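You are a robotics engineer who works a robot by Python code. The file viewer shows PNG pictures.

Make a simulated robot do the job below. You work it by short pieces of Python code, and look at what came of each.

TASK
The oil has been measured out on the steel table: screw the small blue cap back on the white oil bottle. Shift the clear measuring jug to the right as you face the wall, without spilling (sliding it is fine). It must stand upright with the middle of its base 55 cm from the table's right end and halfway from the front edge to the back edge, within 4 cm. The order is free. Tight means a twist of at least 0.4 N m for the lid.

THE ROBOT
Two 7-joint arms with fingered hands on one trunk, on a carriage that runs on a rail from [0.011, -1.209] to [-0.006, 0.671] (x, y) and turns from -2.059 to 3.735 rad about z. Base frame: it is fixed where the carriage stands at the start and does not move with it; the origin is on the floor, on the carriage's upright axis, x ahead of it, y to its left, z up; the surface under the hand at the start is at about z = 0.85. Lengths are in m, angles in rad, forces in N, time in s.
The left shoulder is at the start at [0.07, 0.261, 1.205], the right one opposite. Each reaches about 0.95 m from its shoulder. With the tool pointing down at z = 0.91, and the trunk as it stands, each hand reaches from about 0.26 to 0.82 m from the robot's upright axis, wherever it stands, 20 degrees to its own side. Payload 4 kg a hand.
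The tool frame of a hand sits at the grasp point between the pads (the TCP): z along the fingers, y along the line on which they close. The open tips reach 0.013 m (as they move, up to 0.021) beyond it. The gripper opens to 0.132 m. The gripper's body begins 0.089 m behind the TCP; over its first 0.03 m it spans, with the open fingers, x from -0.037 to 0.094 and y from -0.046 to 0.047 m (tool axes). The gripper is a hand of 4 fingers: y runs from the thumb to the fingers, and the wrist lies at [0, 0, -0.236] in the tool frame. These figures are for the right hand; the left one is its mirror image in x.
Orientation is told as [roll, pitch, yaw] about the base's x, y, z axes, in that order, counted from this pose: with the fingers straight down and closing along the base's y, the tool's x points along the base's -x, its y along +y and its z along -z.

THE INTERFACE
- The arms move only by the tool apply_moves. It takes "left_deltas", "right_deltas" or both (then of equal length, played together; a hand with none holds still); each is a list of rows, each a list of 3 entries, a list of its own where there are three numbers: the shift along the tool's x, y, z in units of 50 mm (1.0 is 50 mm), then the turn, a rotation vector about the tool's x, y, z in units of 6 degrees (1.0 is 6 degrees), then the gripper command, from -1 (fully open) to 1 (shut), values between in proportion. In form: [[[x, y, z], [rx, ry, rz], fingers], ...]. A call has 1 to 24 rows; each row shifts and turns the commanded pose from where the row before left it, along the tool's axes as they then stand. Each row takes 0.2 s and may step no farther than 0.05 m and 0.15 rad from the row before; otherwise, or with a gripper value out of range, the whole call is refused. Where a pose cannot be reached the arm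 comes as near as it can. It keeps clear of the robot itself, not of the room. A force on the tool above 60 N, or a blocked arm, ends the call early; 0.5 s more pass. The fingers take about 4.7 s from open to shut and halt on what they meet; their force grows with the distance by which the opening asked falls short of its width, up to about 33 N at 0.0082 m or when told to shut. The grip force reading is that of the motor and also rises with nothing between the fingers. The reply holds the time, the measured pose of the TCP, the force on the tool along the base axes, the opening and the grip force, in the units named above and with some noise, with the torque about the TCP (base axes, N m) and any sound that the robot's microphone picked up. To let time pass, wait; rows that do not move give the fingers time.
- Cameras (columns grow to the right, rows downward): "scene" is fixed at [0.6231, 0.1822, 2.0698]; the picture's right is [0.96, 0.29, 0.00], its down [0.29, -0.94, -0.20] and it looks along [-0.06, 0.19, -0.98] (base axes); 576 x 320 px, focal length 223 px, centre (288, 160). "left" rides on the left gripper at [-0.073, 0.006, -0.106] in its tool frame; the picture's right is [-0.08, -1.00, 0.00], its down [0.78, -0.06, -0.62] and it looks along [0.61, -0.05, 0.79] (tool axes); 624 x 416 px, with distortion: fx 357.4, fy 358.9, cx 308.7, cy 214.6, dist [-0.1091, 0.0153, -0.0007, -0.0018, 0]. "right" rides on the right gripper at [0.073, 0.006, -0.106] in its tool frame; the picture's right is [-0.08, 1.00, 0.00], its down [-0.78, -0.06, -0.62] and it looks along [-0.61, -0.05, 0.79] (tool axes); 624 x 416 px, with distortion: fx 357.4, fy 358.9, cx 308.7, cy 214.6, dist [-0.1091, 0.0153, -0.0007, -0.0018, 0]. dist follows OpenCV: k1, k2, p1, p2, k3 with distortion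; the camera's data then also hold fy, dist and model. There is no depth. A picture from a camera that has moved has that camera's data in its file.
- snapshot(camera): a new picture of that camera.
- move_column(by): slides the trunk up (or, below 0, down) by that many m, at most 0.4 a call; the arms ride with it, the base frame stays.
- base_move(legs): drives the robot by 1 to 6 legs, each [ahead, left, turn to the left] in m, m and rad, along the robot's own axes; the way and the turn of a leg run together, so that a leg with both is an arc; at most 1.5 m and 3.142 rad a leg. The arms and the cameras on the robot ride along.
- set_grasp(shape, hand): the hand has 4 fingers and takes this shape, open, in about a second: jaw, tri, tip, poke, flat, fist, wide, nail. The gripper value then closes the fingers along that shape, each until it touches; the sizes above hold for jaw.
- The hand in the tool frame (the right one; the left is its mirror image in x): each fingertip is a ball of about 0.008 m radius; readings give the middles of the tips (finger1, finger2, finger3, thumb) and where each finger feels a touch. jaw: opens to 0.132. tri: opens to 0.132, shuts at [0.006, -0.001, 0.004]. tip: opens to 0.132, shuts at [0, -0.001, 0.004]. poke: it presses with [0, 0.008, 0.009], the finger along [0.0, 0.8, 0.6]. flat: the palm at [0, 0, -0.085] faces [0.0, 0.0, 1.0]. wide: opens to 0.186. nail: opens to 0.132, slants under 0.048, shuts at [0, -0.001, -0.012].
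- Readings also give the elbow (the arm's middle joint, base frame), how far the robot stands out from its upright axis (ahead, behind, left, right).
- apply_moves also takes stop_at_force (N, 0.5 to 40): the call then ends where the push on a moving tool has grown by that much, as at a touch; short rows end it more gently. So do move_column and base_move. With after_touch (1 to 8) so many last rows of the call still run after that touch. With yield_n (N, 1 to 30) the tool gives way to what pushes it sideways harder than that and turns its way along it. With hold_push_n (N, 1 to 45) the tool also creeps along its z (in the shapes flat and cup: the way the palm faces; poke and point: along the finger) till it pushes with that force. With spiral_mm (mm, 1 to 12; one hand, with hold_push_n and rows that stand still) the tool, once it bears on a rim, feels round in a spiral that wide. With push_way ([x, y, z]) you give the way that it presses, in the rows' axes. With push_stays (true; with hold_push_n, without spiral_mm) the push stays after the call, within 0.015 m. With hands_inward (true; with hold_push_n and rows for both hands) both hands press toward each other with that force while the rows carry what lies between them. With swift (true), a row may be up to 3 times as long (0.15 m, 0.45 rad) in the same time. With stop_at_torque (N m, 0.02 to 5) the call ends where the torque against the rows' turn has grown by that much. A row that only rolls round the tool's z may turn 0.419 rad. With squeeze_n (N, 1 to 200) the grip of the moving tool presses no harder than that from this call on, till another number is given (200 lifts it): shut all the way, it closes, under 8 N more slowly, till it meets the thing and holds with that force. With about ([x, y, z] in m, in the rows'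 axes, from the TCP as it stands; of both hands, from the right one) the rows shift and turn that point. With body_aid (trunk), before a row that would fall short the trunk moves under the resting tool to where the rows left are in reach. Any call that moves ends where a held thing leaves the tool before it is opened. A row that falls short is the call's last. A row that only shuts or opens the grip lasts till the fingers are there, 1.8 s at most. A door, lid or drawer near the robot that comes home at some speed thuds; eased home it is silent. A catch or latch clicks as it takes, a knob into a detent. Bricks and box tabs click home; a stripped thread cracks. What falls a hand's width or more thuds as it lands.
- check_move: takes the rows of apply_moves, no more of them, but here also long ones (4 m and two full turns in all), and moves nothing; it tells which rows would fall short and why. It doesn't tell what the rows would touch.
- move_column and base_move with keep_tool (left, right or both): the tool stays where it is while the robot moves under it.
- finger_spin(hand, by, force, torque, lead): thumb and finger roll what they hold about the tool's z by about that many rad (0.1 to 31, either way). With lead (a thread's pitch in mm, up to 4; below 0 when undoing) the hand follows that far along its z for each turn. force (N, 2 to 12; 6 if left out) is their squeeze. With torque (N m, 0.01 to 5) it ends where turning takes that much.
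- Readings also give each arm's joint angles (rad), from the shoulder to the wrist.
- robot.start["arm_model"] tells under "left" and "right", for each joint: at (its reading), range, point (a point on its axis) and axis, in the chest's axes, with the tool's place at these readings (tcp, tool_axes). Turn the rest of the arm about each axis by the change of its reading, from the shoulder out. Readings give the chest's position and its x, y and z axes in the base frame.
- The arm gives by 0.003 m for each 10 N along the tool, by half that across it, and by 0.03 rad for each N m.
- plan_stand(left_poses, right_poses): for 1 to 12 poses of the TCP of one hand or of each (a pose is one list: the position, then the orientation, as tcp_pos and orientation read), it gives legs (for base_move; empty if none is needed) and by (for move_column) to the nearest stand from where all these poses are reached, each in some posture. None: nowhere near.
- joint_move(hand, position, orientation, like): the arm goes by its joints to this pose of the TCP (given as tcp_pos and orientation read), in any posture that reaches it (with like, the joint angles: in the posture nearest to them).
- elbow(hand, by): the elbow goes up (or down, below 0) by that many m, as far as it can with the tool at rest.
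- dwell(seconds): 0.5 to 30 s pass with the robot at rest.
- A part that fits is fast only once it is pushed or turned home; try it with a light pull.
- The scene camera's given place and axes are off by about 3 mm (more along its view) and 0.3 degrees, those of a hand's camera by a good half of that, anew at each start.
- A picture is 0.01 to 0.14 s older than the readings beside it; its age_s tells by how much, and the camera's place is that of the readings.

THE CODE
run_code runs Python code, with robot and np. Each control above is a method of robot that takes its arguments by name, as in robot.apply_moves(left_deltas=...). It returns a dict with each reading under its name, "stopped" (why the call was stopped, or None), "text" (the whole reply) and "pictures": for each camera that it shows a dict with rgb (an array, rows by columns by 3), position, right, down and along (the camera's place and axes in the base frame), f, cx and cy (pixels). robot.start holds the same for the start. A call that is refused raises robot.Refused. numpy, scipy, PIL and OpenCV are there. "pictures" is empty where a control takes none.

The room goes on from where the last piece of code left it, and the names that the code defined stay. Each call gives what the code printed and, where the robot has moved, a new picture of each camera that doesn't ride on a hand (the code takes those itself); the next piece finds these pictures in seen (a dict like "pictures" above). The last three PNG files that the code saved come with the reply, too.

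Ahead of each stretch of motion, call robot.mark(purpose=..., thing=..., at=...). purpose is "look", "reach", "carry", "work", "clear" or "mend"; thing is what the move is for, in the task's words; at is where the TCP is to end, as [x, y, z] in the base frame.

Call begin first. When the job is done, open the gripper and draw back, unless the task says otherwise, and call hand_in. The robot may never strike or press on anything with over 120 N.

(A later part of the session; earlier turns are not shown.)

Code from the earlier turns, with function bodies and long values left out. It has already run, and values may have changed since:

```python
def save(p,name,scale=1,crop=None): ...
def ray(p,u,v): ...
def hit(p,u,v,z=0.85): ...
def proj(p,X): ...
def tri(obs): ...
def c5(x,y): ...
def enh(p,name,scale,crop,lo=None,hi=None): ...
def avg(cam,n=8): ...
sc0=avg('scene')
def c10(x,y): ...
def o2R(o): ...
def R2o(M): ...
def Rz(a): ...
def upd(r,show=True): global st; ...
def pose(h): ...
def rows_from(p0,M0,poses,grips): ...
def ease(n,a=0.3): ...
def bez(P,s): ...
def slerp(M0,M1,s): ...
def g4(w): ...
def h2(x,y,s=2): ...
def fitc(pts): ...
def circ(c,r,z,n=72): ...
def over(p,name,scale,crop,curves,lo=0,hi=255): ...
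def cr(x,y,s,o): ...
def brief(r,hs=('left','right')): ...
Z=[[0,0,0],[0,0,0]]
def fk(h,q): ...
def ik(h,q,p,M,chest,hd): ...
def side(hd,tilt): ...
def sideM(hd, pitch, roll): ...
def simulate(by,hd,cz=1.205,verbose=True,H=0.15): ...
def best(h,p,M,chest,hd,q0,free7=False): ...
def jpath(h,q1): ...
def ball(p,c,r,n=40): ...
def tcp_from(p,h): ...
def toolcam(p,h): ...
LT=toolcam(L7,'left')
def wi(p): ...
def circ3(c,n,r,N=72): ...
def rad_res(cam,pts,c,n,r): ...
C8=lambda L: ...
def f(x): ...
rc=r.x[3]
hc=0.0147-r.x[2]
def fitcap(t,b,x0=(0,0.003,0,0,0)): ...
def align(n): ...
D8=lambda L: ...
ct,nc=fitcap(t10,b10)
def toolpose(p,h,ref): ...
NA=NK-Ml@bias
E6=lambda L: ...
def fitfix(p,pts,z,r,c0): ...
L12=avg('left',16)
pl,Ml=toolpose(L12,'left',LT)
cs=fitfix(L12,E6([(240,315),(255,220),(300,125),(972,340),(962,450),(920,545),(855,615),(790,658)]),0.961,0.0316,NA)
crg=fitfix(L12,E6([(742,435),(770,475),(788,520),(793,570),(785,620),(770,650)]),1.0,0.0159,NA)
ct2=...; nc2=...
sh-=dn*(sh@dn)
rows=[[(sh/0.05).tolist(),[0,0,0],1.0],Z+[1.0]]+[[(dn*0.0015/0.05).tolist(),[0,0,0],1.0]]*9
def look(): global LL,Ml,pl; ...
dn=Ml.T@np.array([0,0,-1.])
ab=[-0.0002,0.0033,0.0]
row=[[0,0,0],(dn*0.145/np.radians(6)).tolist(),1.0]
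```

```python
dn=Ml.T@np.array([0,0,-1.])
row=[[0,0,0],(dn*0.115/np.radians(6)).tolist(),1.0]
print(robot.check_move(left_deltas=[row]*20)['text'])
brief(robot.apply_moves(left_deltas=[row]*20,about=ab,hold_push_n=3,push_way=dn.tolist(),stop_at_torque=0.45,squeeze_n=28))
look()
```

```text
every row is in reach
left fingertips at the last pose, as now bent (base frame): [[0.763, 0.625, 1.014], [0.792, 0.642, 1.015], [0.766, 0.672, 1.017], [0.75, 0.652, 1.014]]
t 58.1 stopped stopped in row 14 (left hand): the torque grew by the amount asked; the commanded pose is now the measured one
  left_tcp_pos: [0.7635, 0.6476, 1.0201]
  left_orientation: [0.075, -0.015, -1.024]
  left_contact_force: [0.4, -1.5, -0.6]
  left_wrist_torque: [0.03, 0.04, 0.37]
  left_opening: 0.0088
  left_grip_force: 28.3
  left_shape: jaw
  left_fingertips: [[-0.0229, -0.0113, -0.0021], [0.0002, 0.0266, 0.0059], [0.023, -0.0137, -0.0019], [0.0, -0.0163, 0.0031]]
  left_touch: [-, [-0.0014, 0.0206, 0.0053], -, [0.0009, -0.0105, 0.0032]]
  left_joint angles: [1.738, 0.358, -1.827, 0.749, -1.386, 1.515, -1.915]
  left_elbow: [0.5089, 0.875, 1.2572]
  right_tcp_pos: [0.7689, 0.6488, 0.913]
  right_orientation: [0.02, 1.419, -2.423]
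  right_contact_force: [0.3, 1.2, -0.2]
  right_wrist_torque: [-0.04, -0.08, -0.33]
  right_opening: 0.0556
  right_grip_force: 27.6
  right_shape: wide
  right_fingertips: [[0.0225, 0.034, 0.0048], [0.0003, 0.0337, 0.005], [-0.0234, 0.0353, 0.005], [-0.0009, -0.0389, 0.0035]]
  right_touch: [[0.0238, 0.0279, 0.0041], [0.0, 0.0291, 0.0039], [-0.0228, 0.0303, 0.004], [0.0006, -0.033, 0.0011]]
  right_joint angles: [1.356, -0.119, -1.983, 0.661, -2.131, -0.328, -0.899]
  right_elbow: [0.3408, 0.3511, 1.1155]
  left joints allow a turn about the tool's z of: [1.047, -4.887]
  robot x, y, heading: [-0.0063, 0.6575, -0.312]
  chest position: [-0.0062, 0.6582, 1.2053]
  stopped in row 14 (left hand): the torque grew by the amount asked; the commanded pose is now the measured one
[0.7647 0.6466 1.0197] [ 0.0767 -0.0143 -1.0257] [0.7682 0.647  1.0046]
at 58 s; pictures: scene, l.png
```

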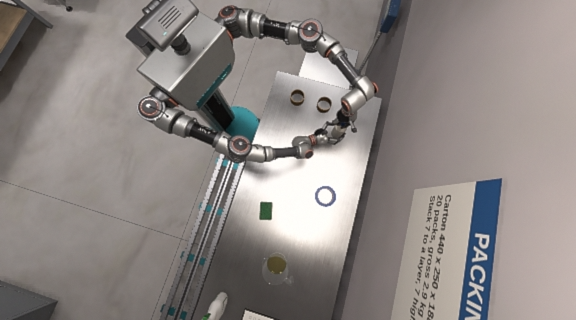

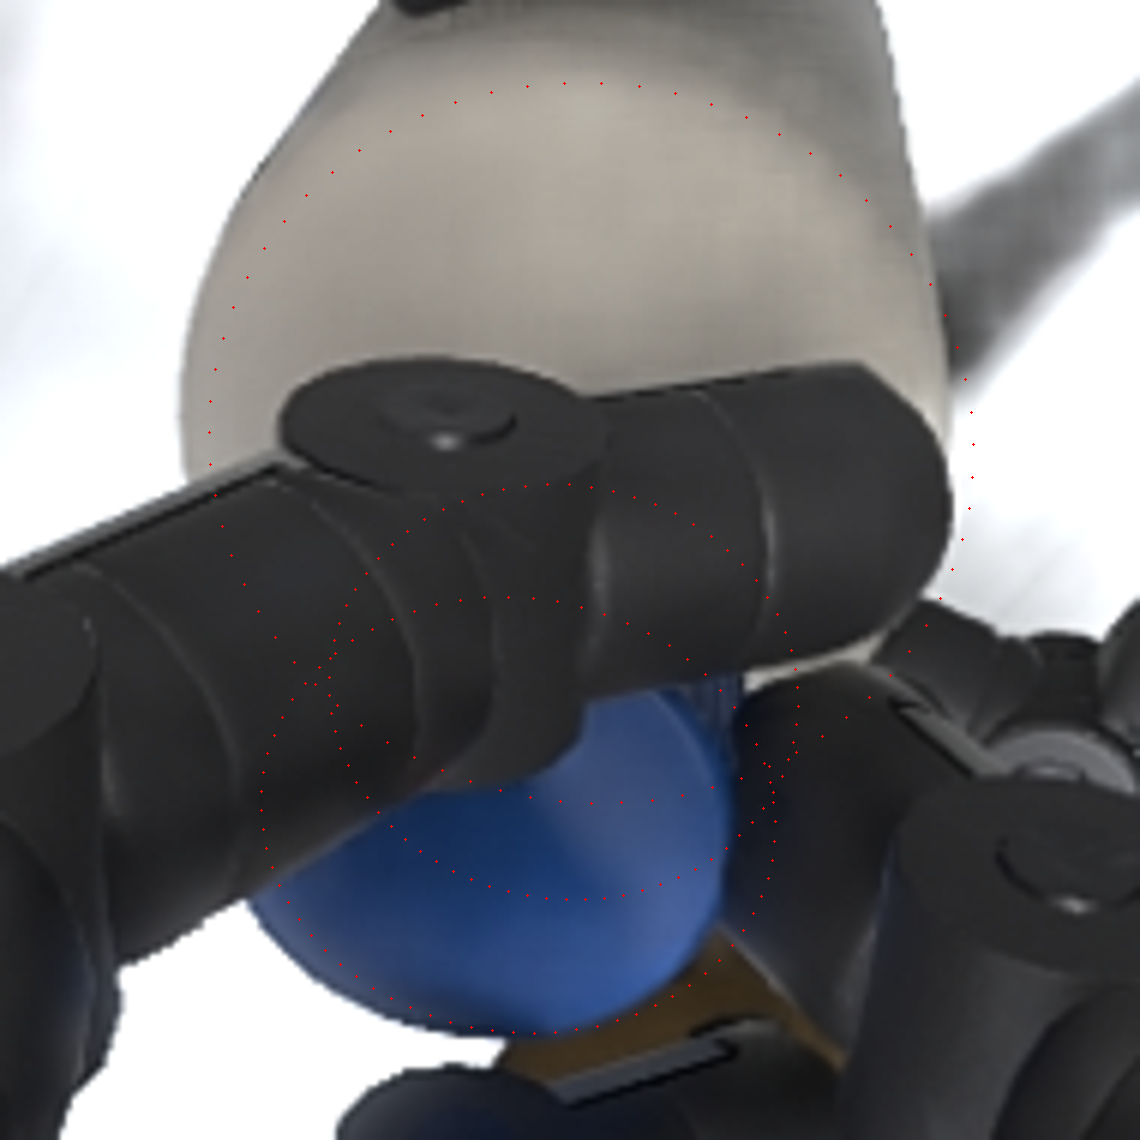

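```python
dn=Ml.T@np.array([0,0,-1.]);ab=[-0.0002,0.005,0.0]
row=[[0,0,0],(dn*0.018/np.radians(6)).tolist(),1.0]
brief(robot.apply_moves(left_deltas=[row]*12,about=ab,hold_push_n=2,push_way=dn.tolist(),stop_at_torque=0.2))
look()
```

```text
t 61.5 stopped None
  left_tcp_pos: [0.763, 0.6499, 1.0183]
  left_orientation: [0.082, -0.009, -1.238]
  left_contact_force: [-0.5, 0.1, 0.0]
  left_wrist_torque: [0.01, 0.02, 0.47]
  left_opening: 0.0089
  left_grip_force: 27.6
  left_shape: jaw
  left_fingertips: [[-0.0224, -0.0102, -0.002], [0.0003, 0.0245, 0.0057], [0.023, -0.0137, -0.0019], [-0.0003, -0.0171, 0.0034]]
  left_touch: [[-0.0173, -0.0005, -0.0029], [-0.0013, 0.0208, 0.005], -, [-0.0009, -0.0096, 0.0038]]
  left_joint angles: [1.737, 0.377, -1.815, 0.778, -1.396, 1.504, -2.115]
  left_elbow: [0.509, 0.8826, 1.256]
  right_tcp_pos: [0.7687, 0.6488, 0.9129]
  right_orientation: [0.0, 1.418, -2.443]
  right_contact_force: [0.4, -1.4, -0.3]
  right_wrist_torque: [0.02, 0.02, -0.48]
  right_opening: 0.0555
  right_grip_force: 28.0
  right_shape: wide
  right_fingertips: [[0.0225, 0.034, 0.0048], [0.0007, 0.0348, 0.0048], [-0.0234, 0.0353, 0.005], [-0.0009, -0.0389, 0.0035]]
  right_touch: [[0.0226, 0.0293, 0.0039], [0.0005, 0.0286, 0.0041], [-0.0233, 0.0299, 0.0043], [0.0001, -0.0333, 0.0012]]
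  right_joint angles: [1.354, -0.119, -1.983, 0.661, -2.129, -0.328, -0.899]
  right_elbow: [0.3402, 0.3494, 1.112]
  left joints allow a turn about the tool's z of: [0.873, -5.061]
  robot x, y, heading: [-0.0063, 0.6575, -0.31]
  chest position: [-0.0063, 0.6584, 1.2053]
[0.7635 0.6481 1.0192] [ 0.0813 -0.0102 -1.2391] [0.7671 0.6477 1.0041]
at 62 s; pictures: scene, l.png
```

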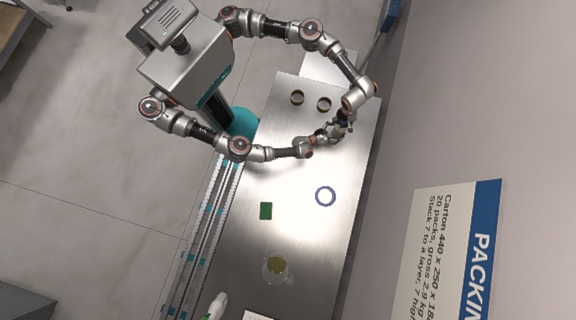

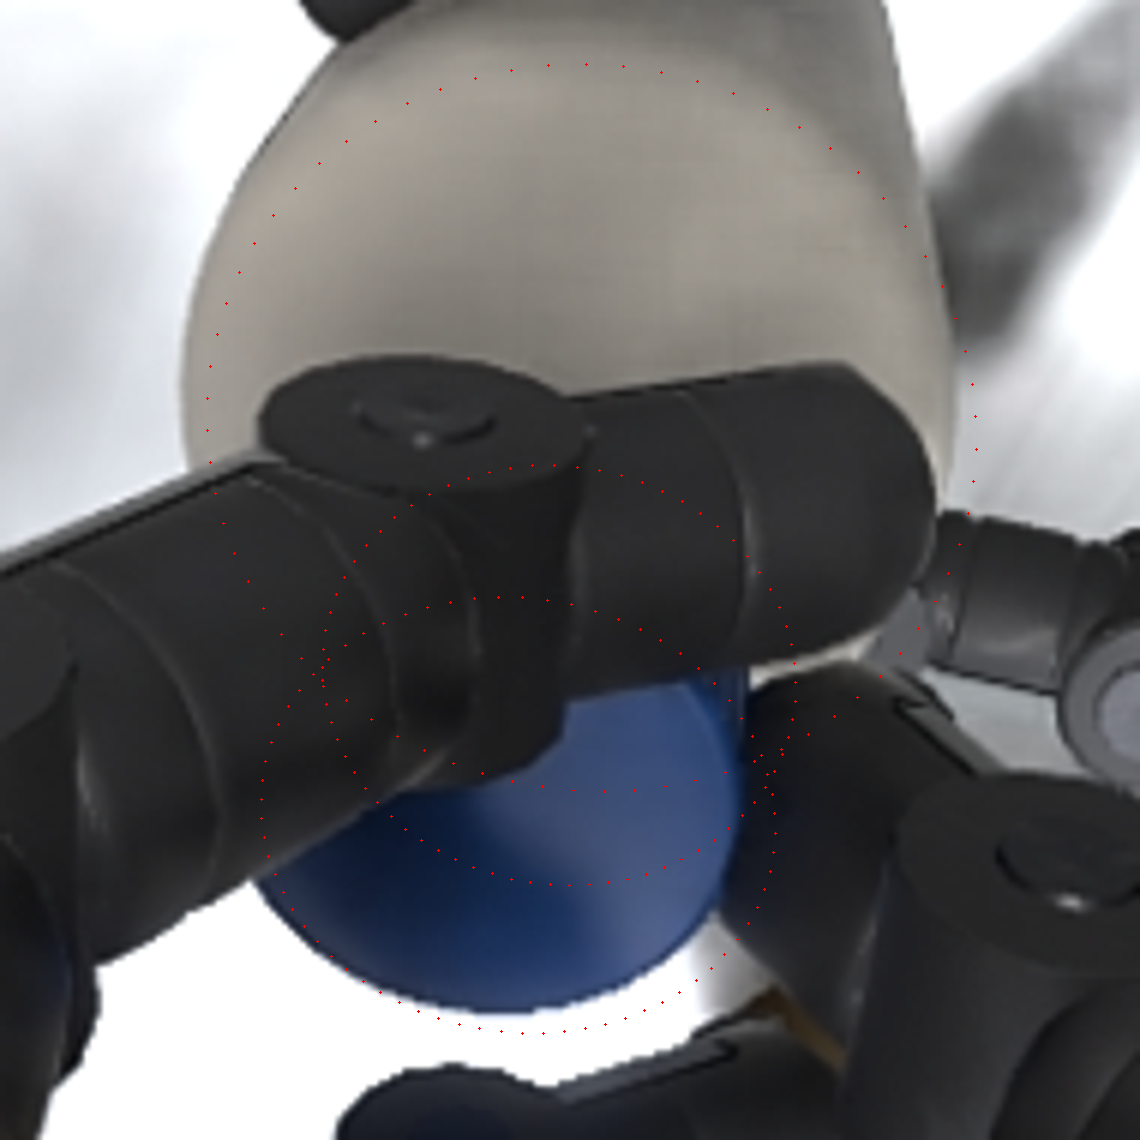

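```python
endL=np.array([0.735,0.685,1.12])
robot.mark(purpose='clear',thing='small blue cap',at=endL.tolist())
s=ease(7)
P=bez([pl,pl+[0,0,0.07],endL],s)
rl=[Z+[g4(0.056)]]+rows_from(pl,Ml,list(zip(P,slerp(Ml,o2R([0,0,-1.24]),s))),g4(0.056))
r=brief(robot.apply_moves(left_deltas=rl[:1]),['left'])
if r['left_opening']>0.042 and 'left_touch' not in r:
    brief(robot.apply_moves(left_deltas=rl[1:]))
L13=avg('left',10);save(L13,'l.png',2)
```

```text
t 63.6 stopped None
  left_tcp_pos: [0.7637, 0.6491, 1.0187]
  left_orientation: [0.08, -0.01, -1.251]
  left_contact_force: [0.6, 0.9, 0.4]
  left_mean force: [-0.39, -0.12, 0.31]
  left_wrist_torque: [0.0, 0.01, 0.03]
  left_opening: 0.056
  left_grip_force: 0.0
  left_shape: jaw
  left_fingertips: [[-0.0233, 0.0351, 0.0041], [0.0003, 0.0367, 0.0051], [0.0232, 0.0365, 0.0058], [-0.0001, -0.0379, 0.004]]
  left_joint angles: [1.737, 0.377, -1.815, 0.777, -1.396, 1.503, -2.129]
  left_elbow: [0.5125, 0.8789, 1.2571]
  left joints allow a turn about the tool's z of: [0.873, -5.061]
  robot x, y, heading: [-0.0063, 0.6575, -0.31]
  chest position: [-0.0062, 0.6583, 1.2053]
t 65.4 stopped None
  left_tcp_pos: [0.7353, 0.6881, 1.1199]
  left_orientation: [0.0, -0.004, -1.251]
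  left_contact_force: [1.0, -0.4, -0.3]
  left_wrist_torque: [0.02, 0.0, -0.02]
  left_opening: 0.0557
  left_grip_force: 0.1
  left_shape: jaw
  left_fingertips: [[-0.0233, 0.0351, 0.0041], [0.0001, 0.0355, 0.0049], [0.0232, 0.0365, 0.0058], [-0.0001, -0.0379, 0.004]]
  left_joint angles: [1.873, 0.464, -1.763, 0.829, -1.332, 1.71, -2.155]
  left_elbow: [0.5026, 0.9157, 1.3024]
  right_tcp_pos: [0.7673, 0.6505, 0.9129]
  right_orientation: [0.009, 1.42, -2.42]
  right_contact_force: [-0.5, 0.1, -0.5]
  right_wrist_torque: [0.0, -0.05, -0.01]
  right_opening: 0.0554
  right_grip_force: 27.8
  right_shape: wide
  right_fingertips: [[0.0225, 0.034, 0.0048], [0.0007, 0.0348, 0.0048], [-0.0234, 0.0353, 0.005], [-0.0009, -0.0389, 0.0035]]
  right_touch: [[0.0231, 0.0284, 0.0046], [-0.0001, 0.0288, 0.0042], [-0.0231, 0.0301, 0.003], [-0.0003, -0.0326, -0.0001]]
  right_joint angles: [1.361, -0.122, -2.0, 0.656, -2.142, -0.344, -0.873]
  right_elbow: [0.3422, 0.3523, 1.1172]
  left joints allow a turn about the tool's z of: [0.698, -5.236]
  robot x, y, heading: [-0.0063, 0.6575, -0.312]
  chest position: [-0.0062, 0.6583, 1.2053]
at 65 s; pictures: scene, l.png
```

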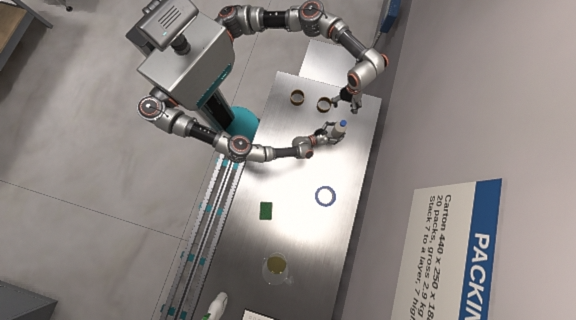

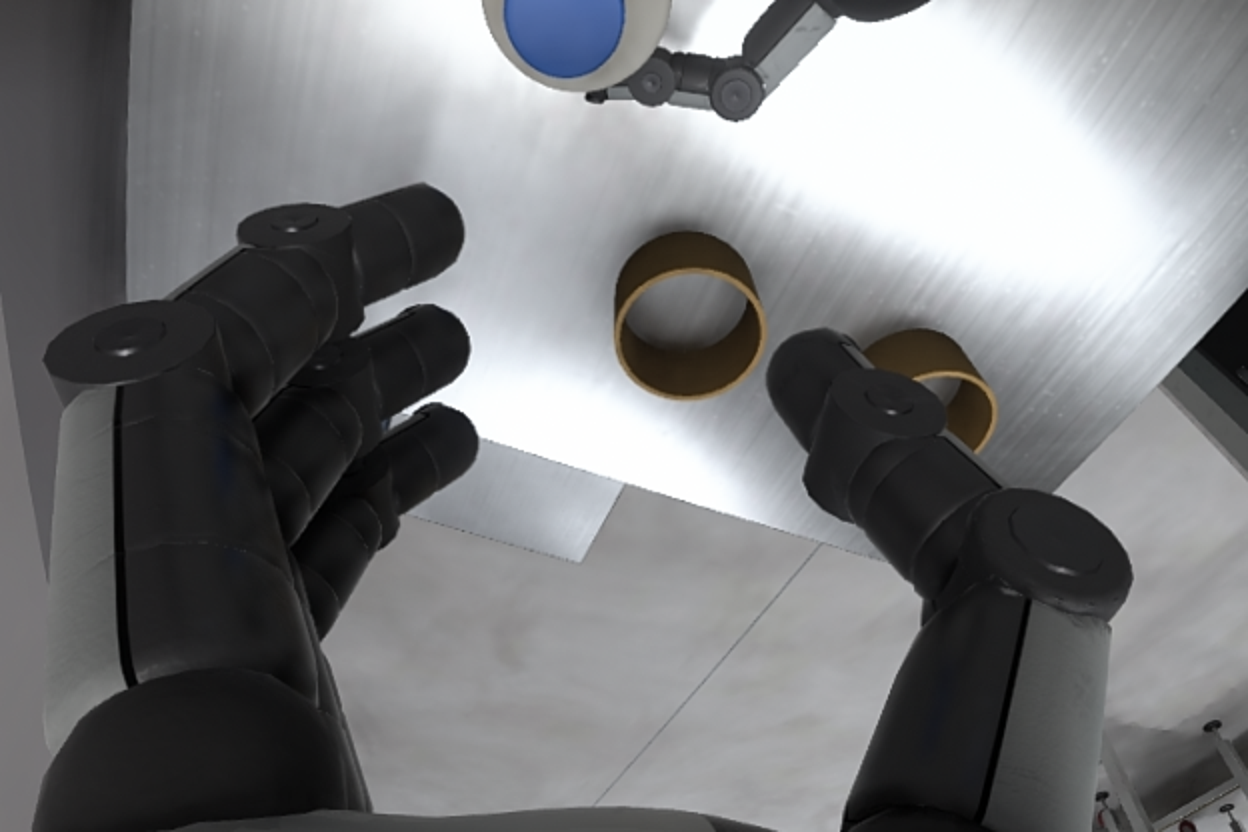

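```python
pr,Mr=pose('right');pl,Ml=pose('left')
endR=pr-0.14*Mr[:,2]+[0,0,0.085];endL=np.array([0.66,0.77,1.15])
robot.mark(purpose='clear',thing='white oil bottle',at=endR.tolist())
s=ease(10)
rr=[Z+[-0.1]]+rows_from(pr,Mr,[(p,Mr) for p in bez([pr,pr-0.09*Mr[:,2],endR],s)],-0.4)
rl=[Z+[-1.0]]+rows_from(pl,Ml,[(p,Ml) for p in bez([pl,endL],s)],-1.0)
c=robot.check_move(left_deltas=rl,right_deltas=rr)['text'];print(c)
if c.startswith('every row'):
    r=brief(robot.apply_moves(right_deltas=rr[:1]),['right'])
    if r['right_opening']>0.08 and 'right_touch' not in r:
        brief(robot.apply_moves(left_deltas=rl[1:],right_deltas=rr[1:]))
R12=avg('right',10);save(R12,'r.png',2)
u,v=proj(R12,[0.768,0.649,1.005])[0].astype(int);enh(R12,'r2.png',10,(u-50,max(0,v-40),u+50,v+45),0,200)
sc2=avg('scene',8)
a=np.concatenate([sc0['rgb'][30:320,190:410],sc2['rgb'][30:320,190:410]],1);save({'rgb':a},'s.png',3.5)
print(hit(sc2,276,264,0.86))
```

```text
every row is in reach
left fingertips at the last pose, as now bent (base frame): [[0.702, 0.759, 1.144], [0.694, 0.78, 1.144], [0.687, 0.802, 1.144], [0.624, 0.757, 1.146]]
right fingertips at the last pose, as now bent (base frame): [[0.692, 0.539, 1.042], [0.69, 0.535, 1.019], [0.687, 0.533, 0.996], [0.64, 0.59, 1.019]]
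t 67.2 stopped None
  right_tcp_pos: [0.7673, 0.6506, 0.913]
  right_orientation: [0.006, 1.419, -2.423]
  right_contact_force: [-0.7, -0.4, 0.1]
  right_mean force: [-0.07, -0.2, 0.04]
  right_wrist_torque: [-0.02, 0.01, -0.04]
  right_opening: 0.101
  right_grip_force: 0.1
  right_shape: wide
  right_fingertips: [[0.0233, 0.0595, 0.007], [0.0001, 0.0589, 0.0065], [-0.0231, 0.0587, 0.0054], [-0.0002, -0.0609, 0.0037]]
  right_joint angles: [1.363, -0.122, -2.0, 0.656, -2.142, -0.344, -0.871]
  right_elbow: [0.3423, 0.3528, 1.1163]
  right joints allow a turn about the tool's z of: [3.84, -2.443]
  robot x, y, heading: [-0.0063, 0.6575, -0.31]
  chest position: [-0.0062, 0.6584, 1.2053]
t 69.5 stopped None
  left_tcp_pos: [0.6599, 0.7688, 1.1502]
  left_orientation: [0.002, -0.004, -1.251]
  left_contact_force: [-0.5, 0.0, 0.3]
  left_wrist_torque: [-0.01, -0.03, 0.01]
  left_opening: 0.1311
  left_grip_force: 0.1
  left_shape: jaw
  left_fingertips: [[-0.0226, 0.074, 0.0062], [0.0003, 0.074, 0.0045], [0.0233, 0.0739, 0.0051], [0.0, -0.0759, 0.0027]]
  left_joint angles: [1.988, 0.77, -1.754, 1.29, -1.312, 1.754, -1.993]
  left_elbow: [0.4662, 1.0303, 1.3191]
  right_tcp_pos: [0.6651, 0.5595, 1.0203]
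  right_orientation: [0.01, 1.419, -2.419]
  right_contact_force: [0.5, 1.0, -0.2]
  right_wrist_torque: [0.0, -0.04, 0.0]
  right_opening: 0.1313
  right_grip_force: 0.1
  right_shape: wide
  right_fingertips: [[0.0228, 0.0732, 0.0065], [-0.0001, 0.0731, 0.0064], [-0.0233, 0.073, 0.0046], [0.0008, -0.0746, 0.0042]]
  right_joint angles: [1.285, 0.429, -1.527, 1.449, -1.943, 0.049, -1.449]
  right_elbow: [0.2656, 0.1681, 1.1087]
  left joints allow a turn about the tool's z of: [1.047, -5.061]
  right joints allow a turn about the tool's z of: [6.283, -2.618]
  robot x, y, heading: [-0.0063, 0.6575, -0.312]
  chest position: [-0.0065, 0.6583, 1.2051]
[ 0.6496 -0.1116  0.86  ]
at 70 s; pictures: scene, r.png, r2.png, s.png
```

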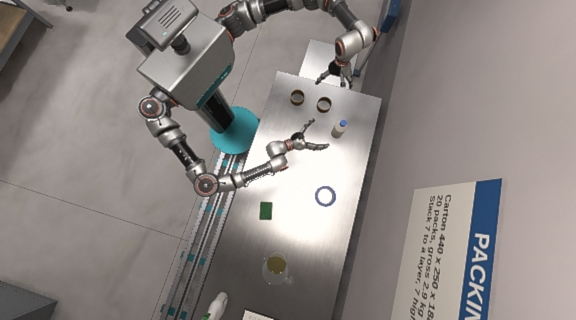

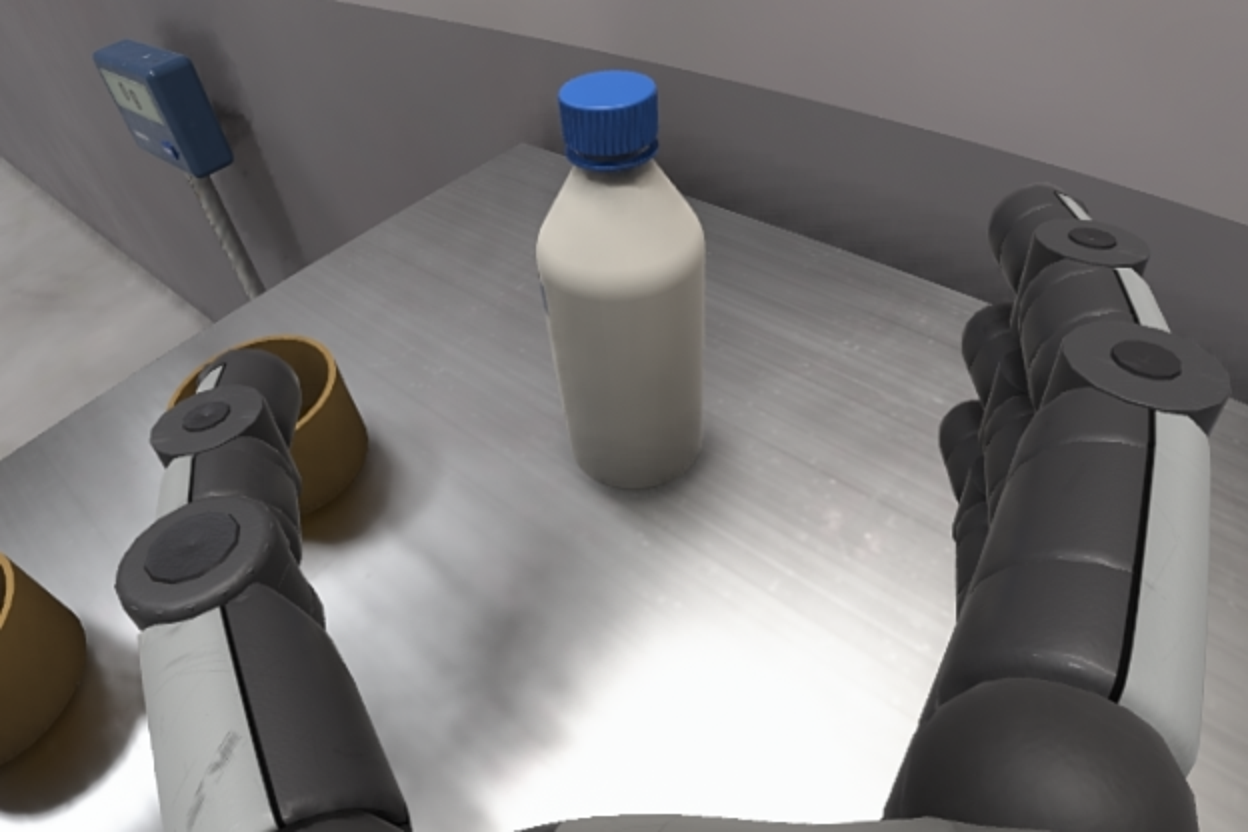

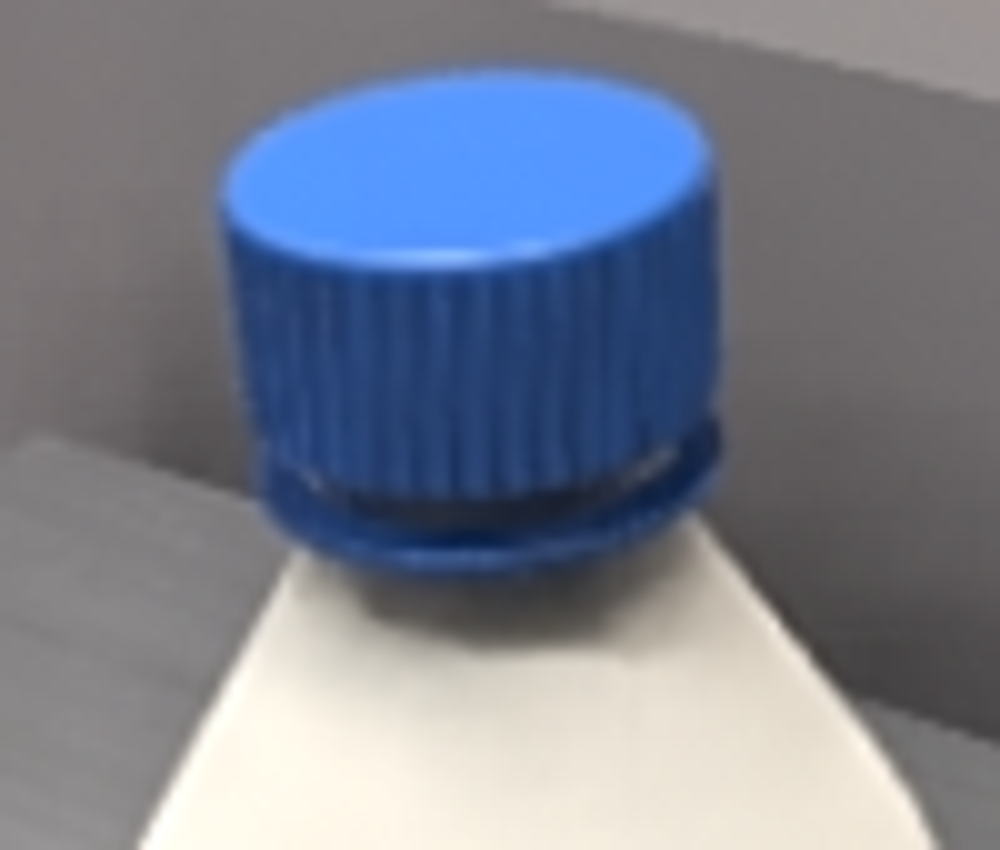

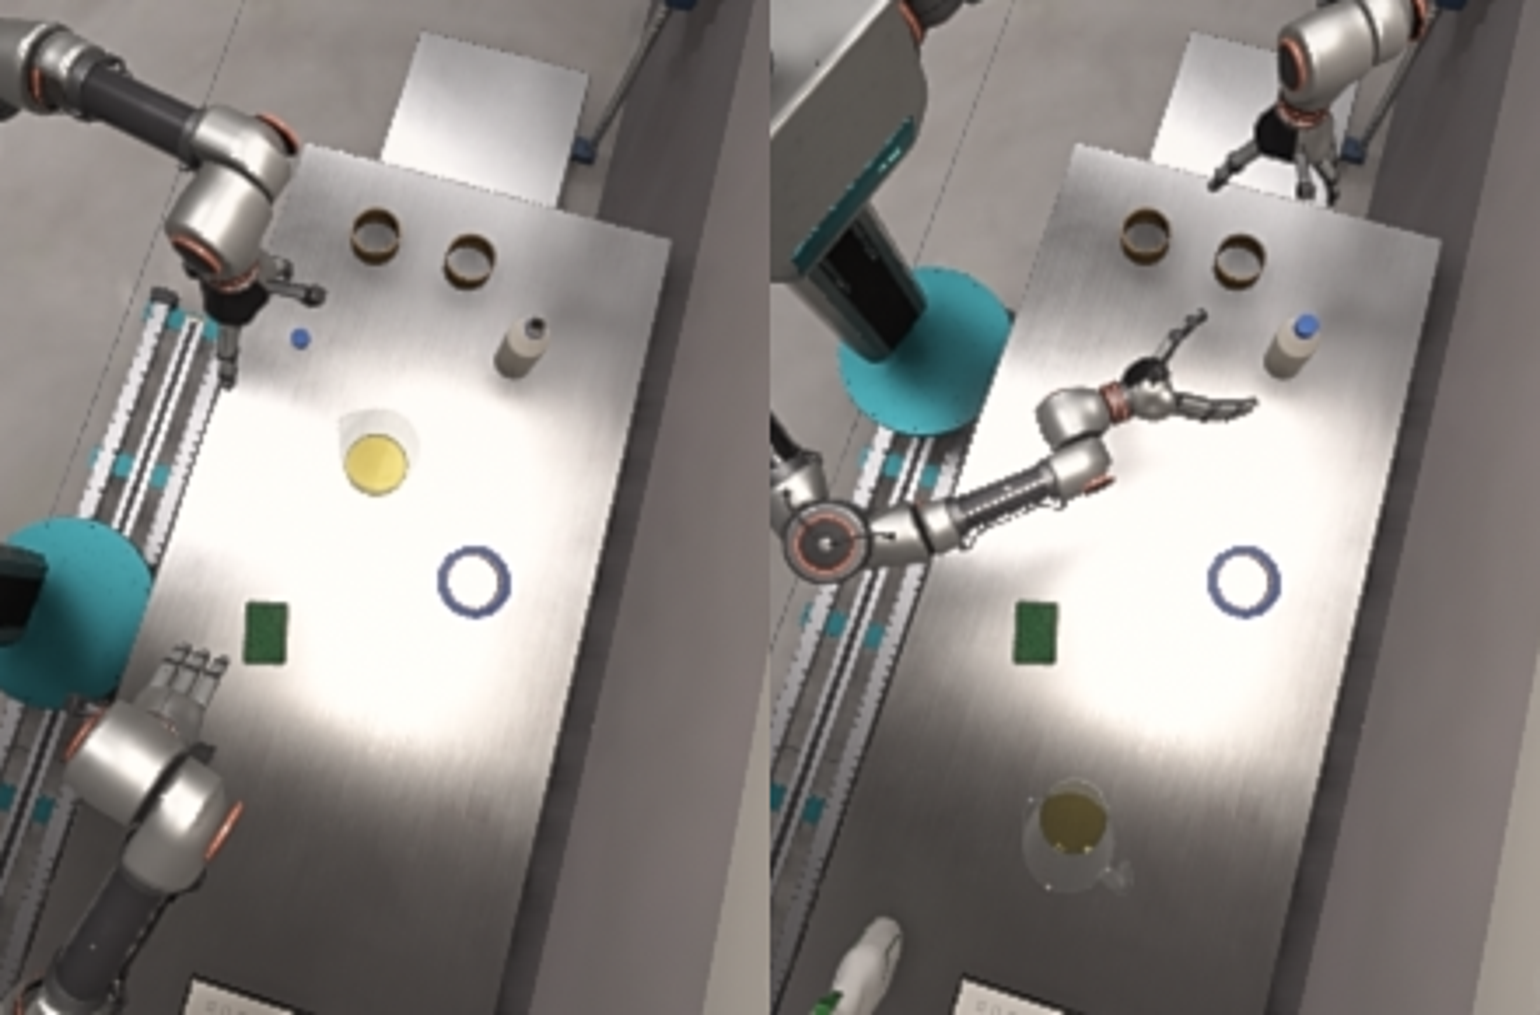

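Request:
hand_in()

```text
Handed in.
```

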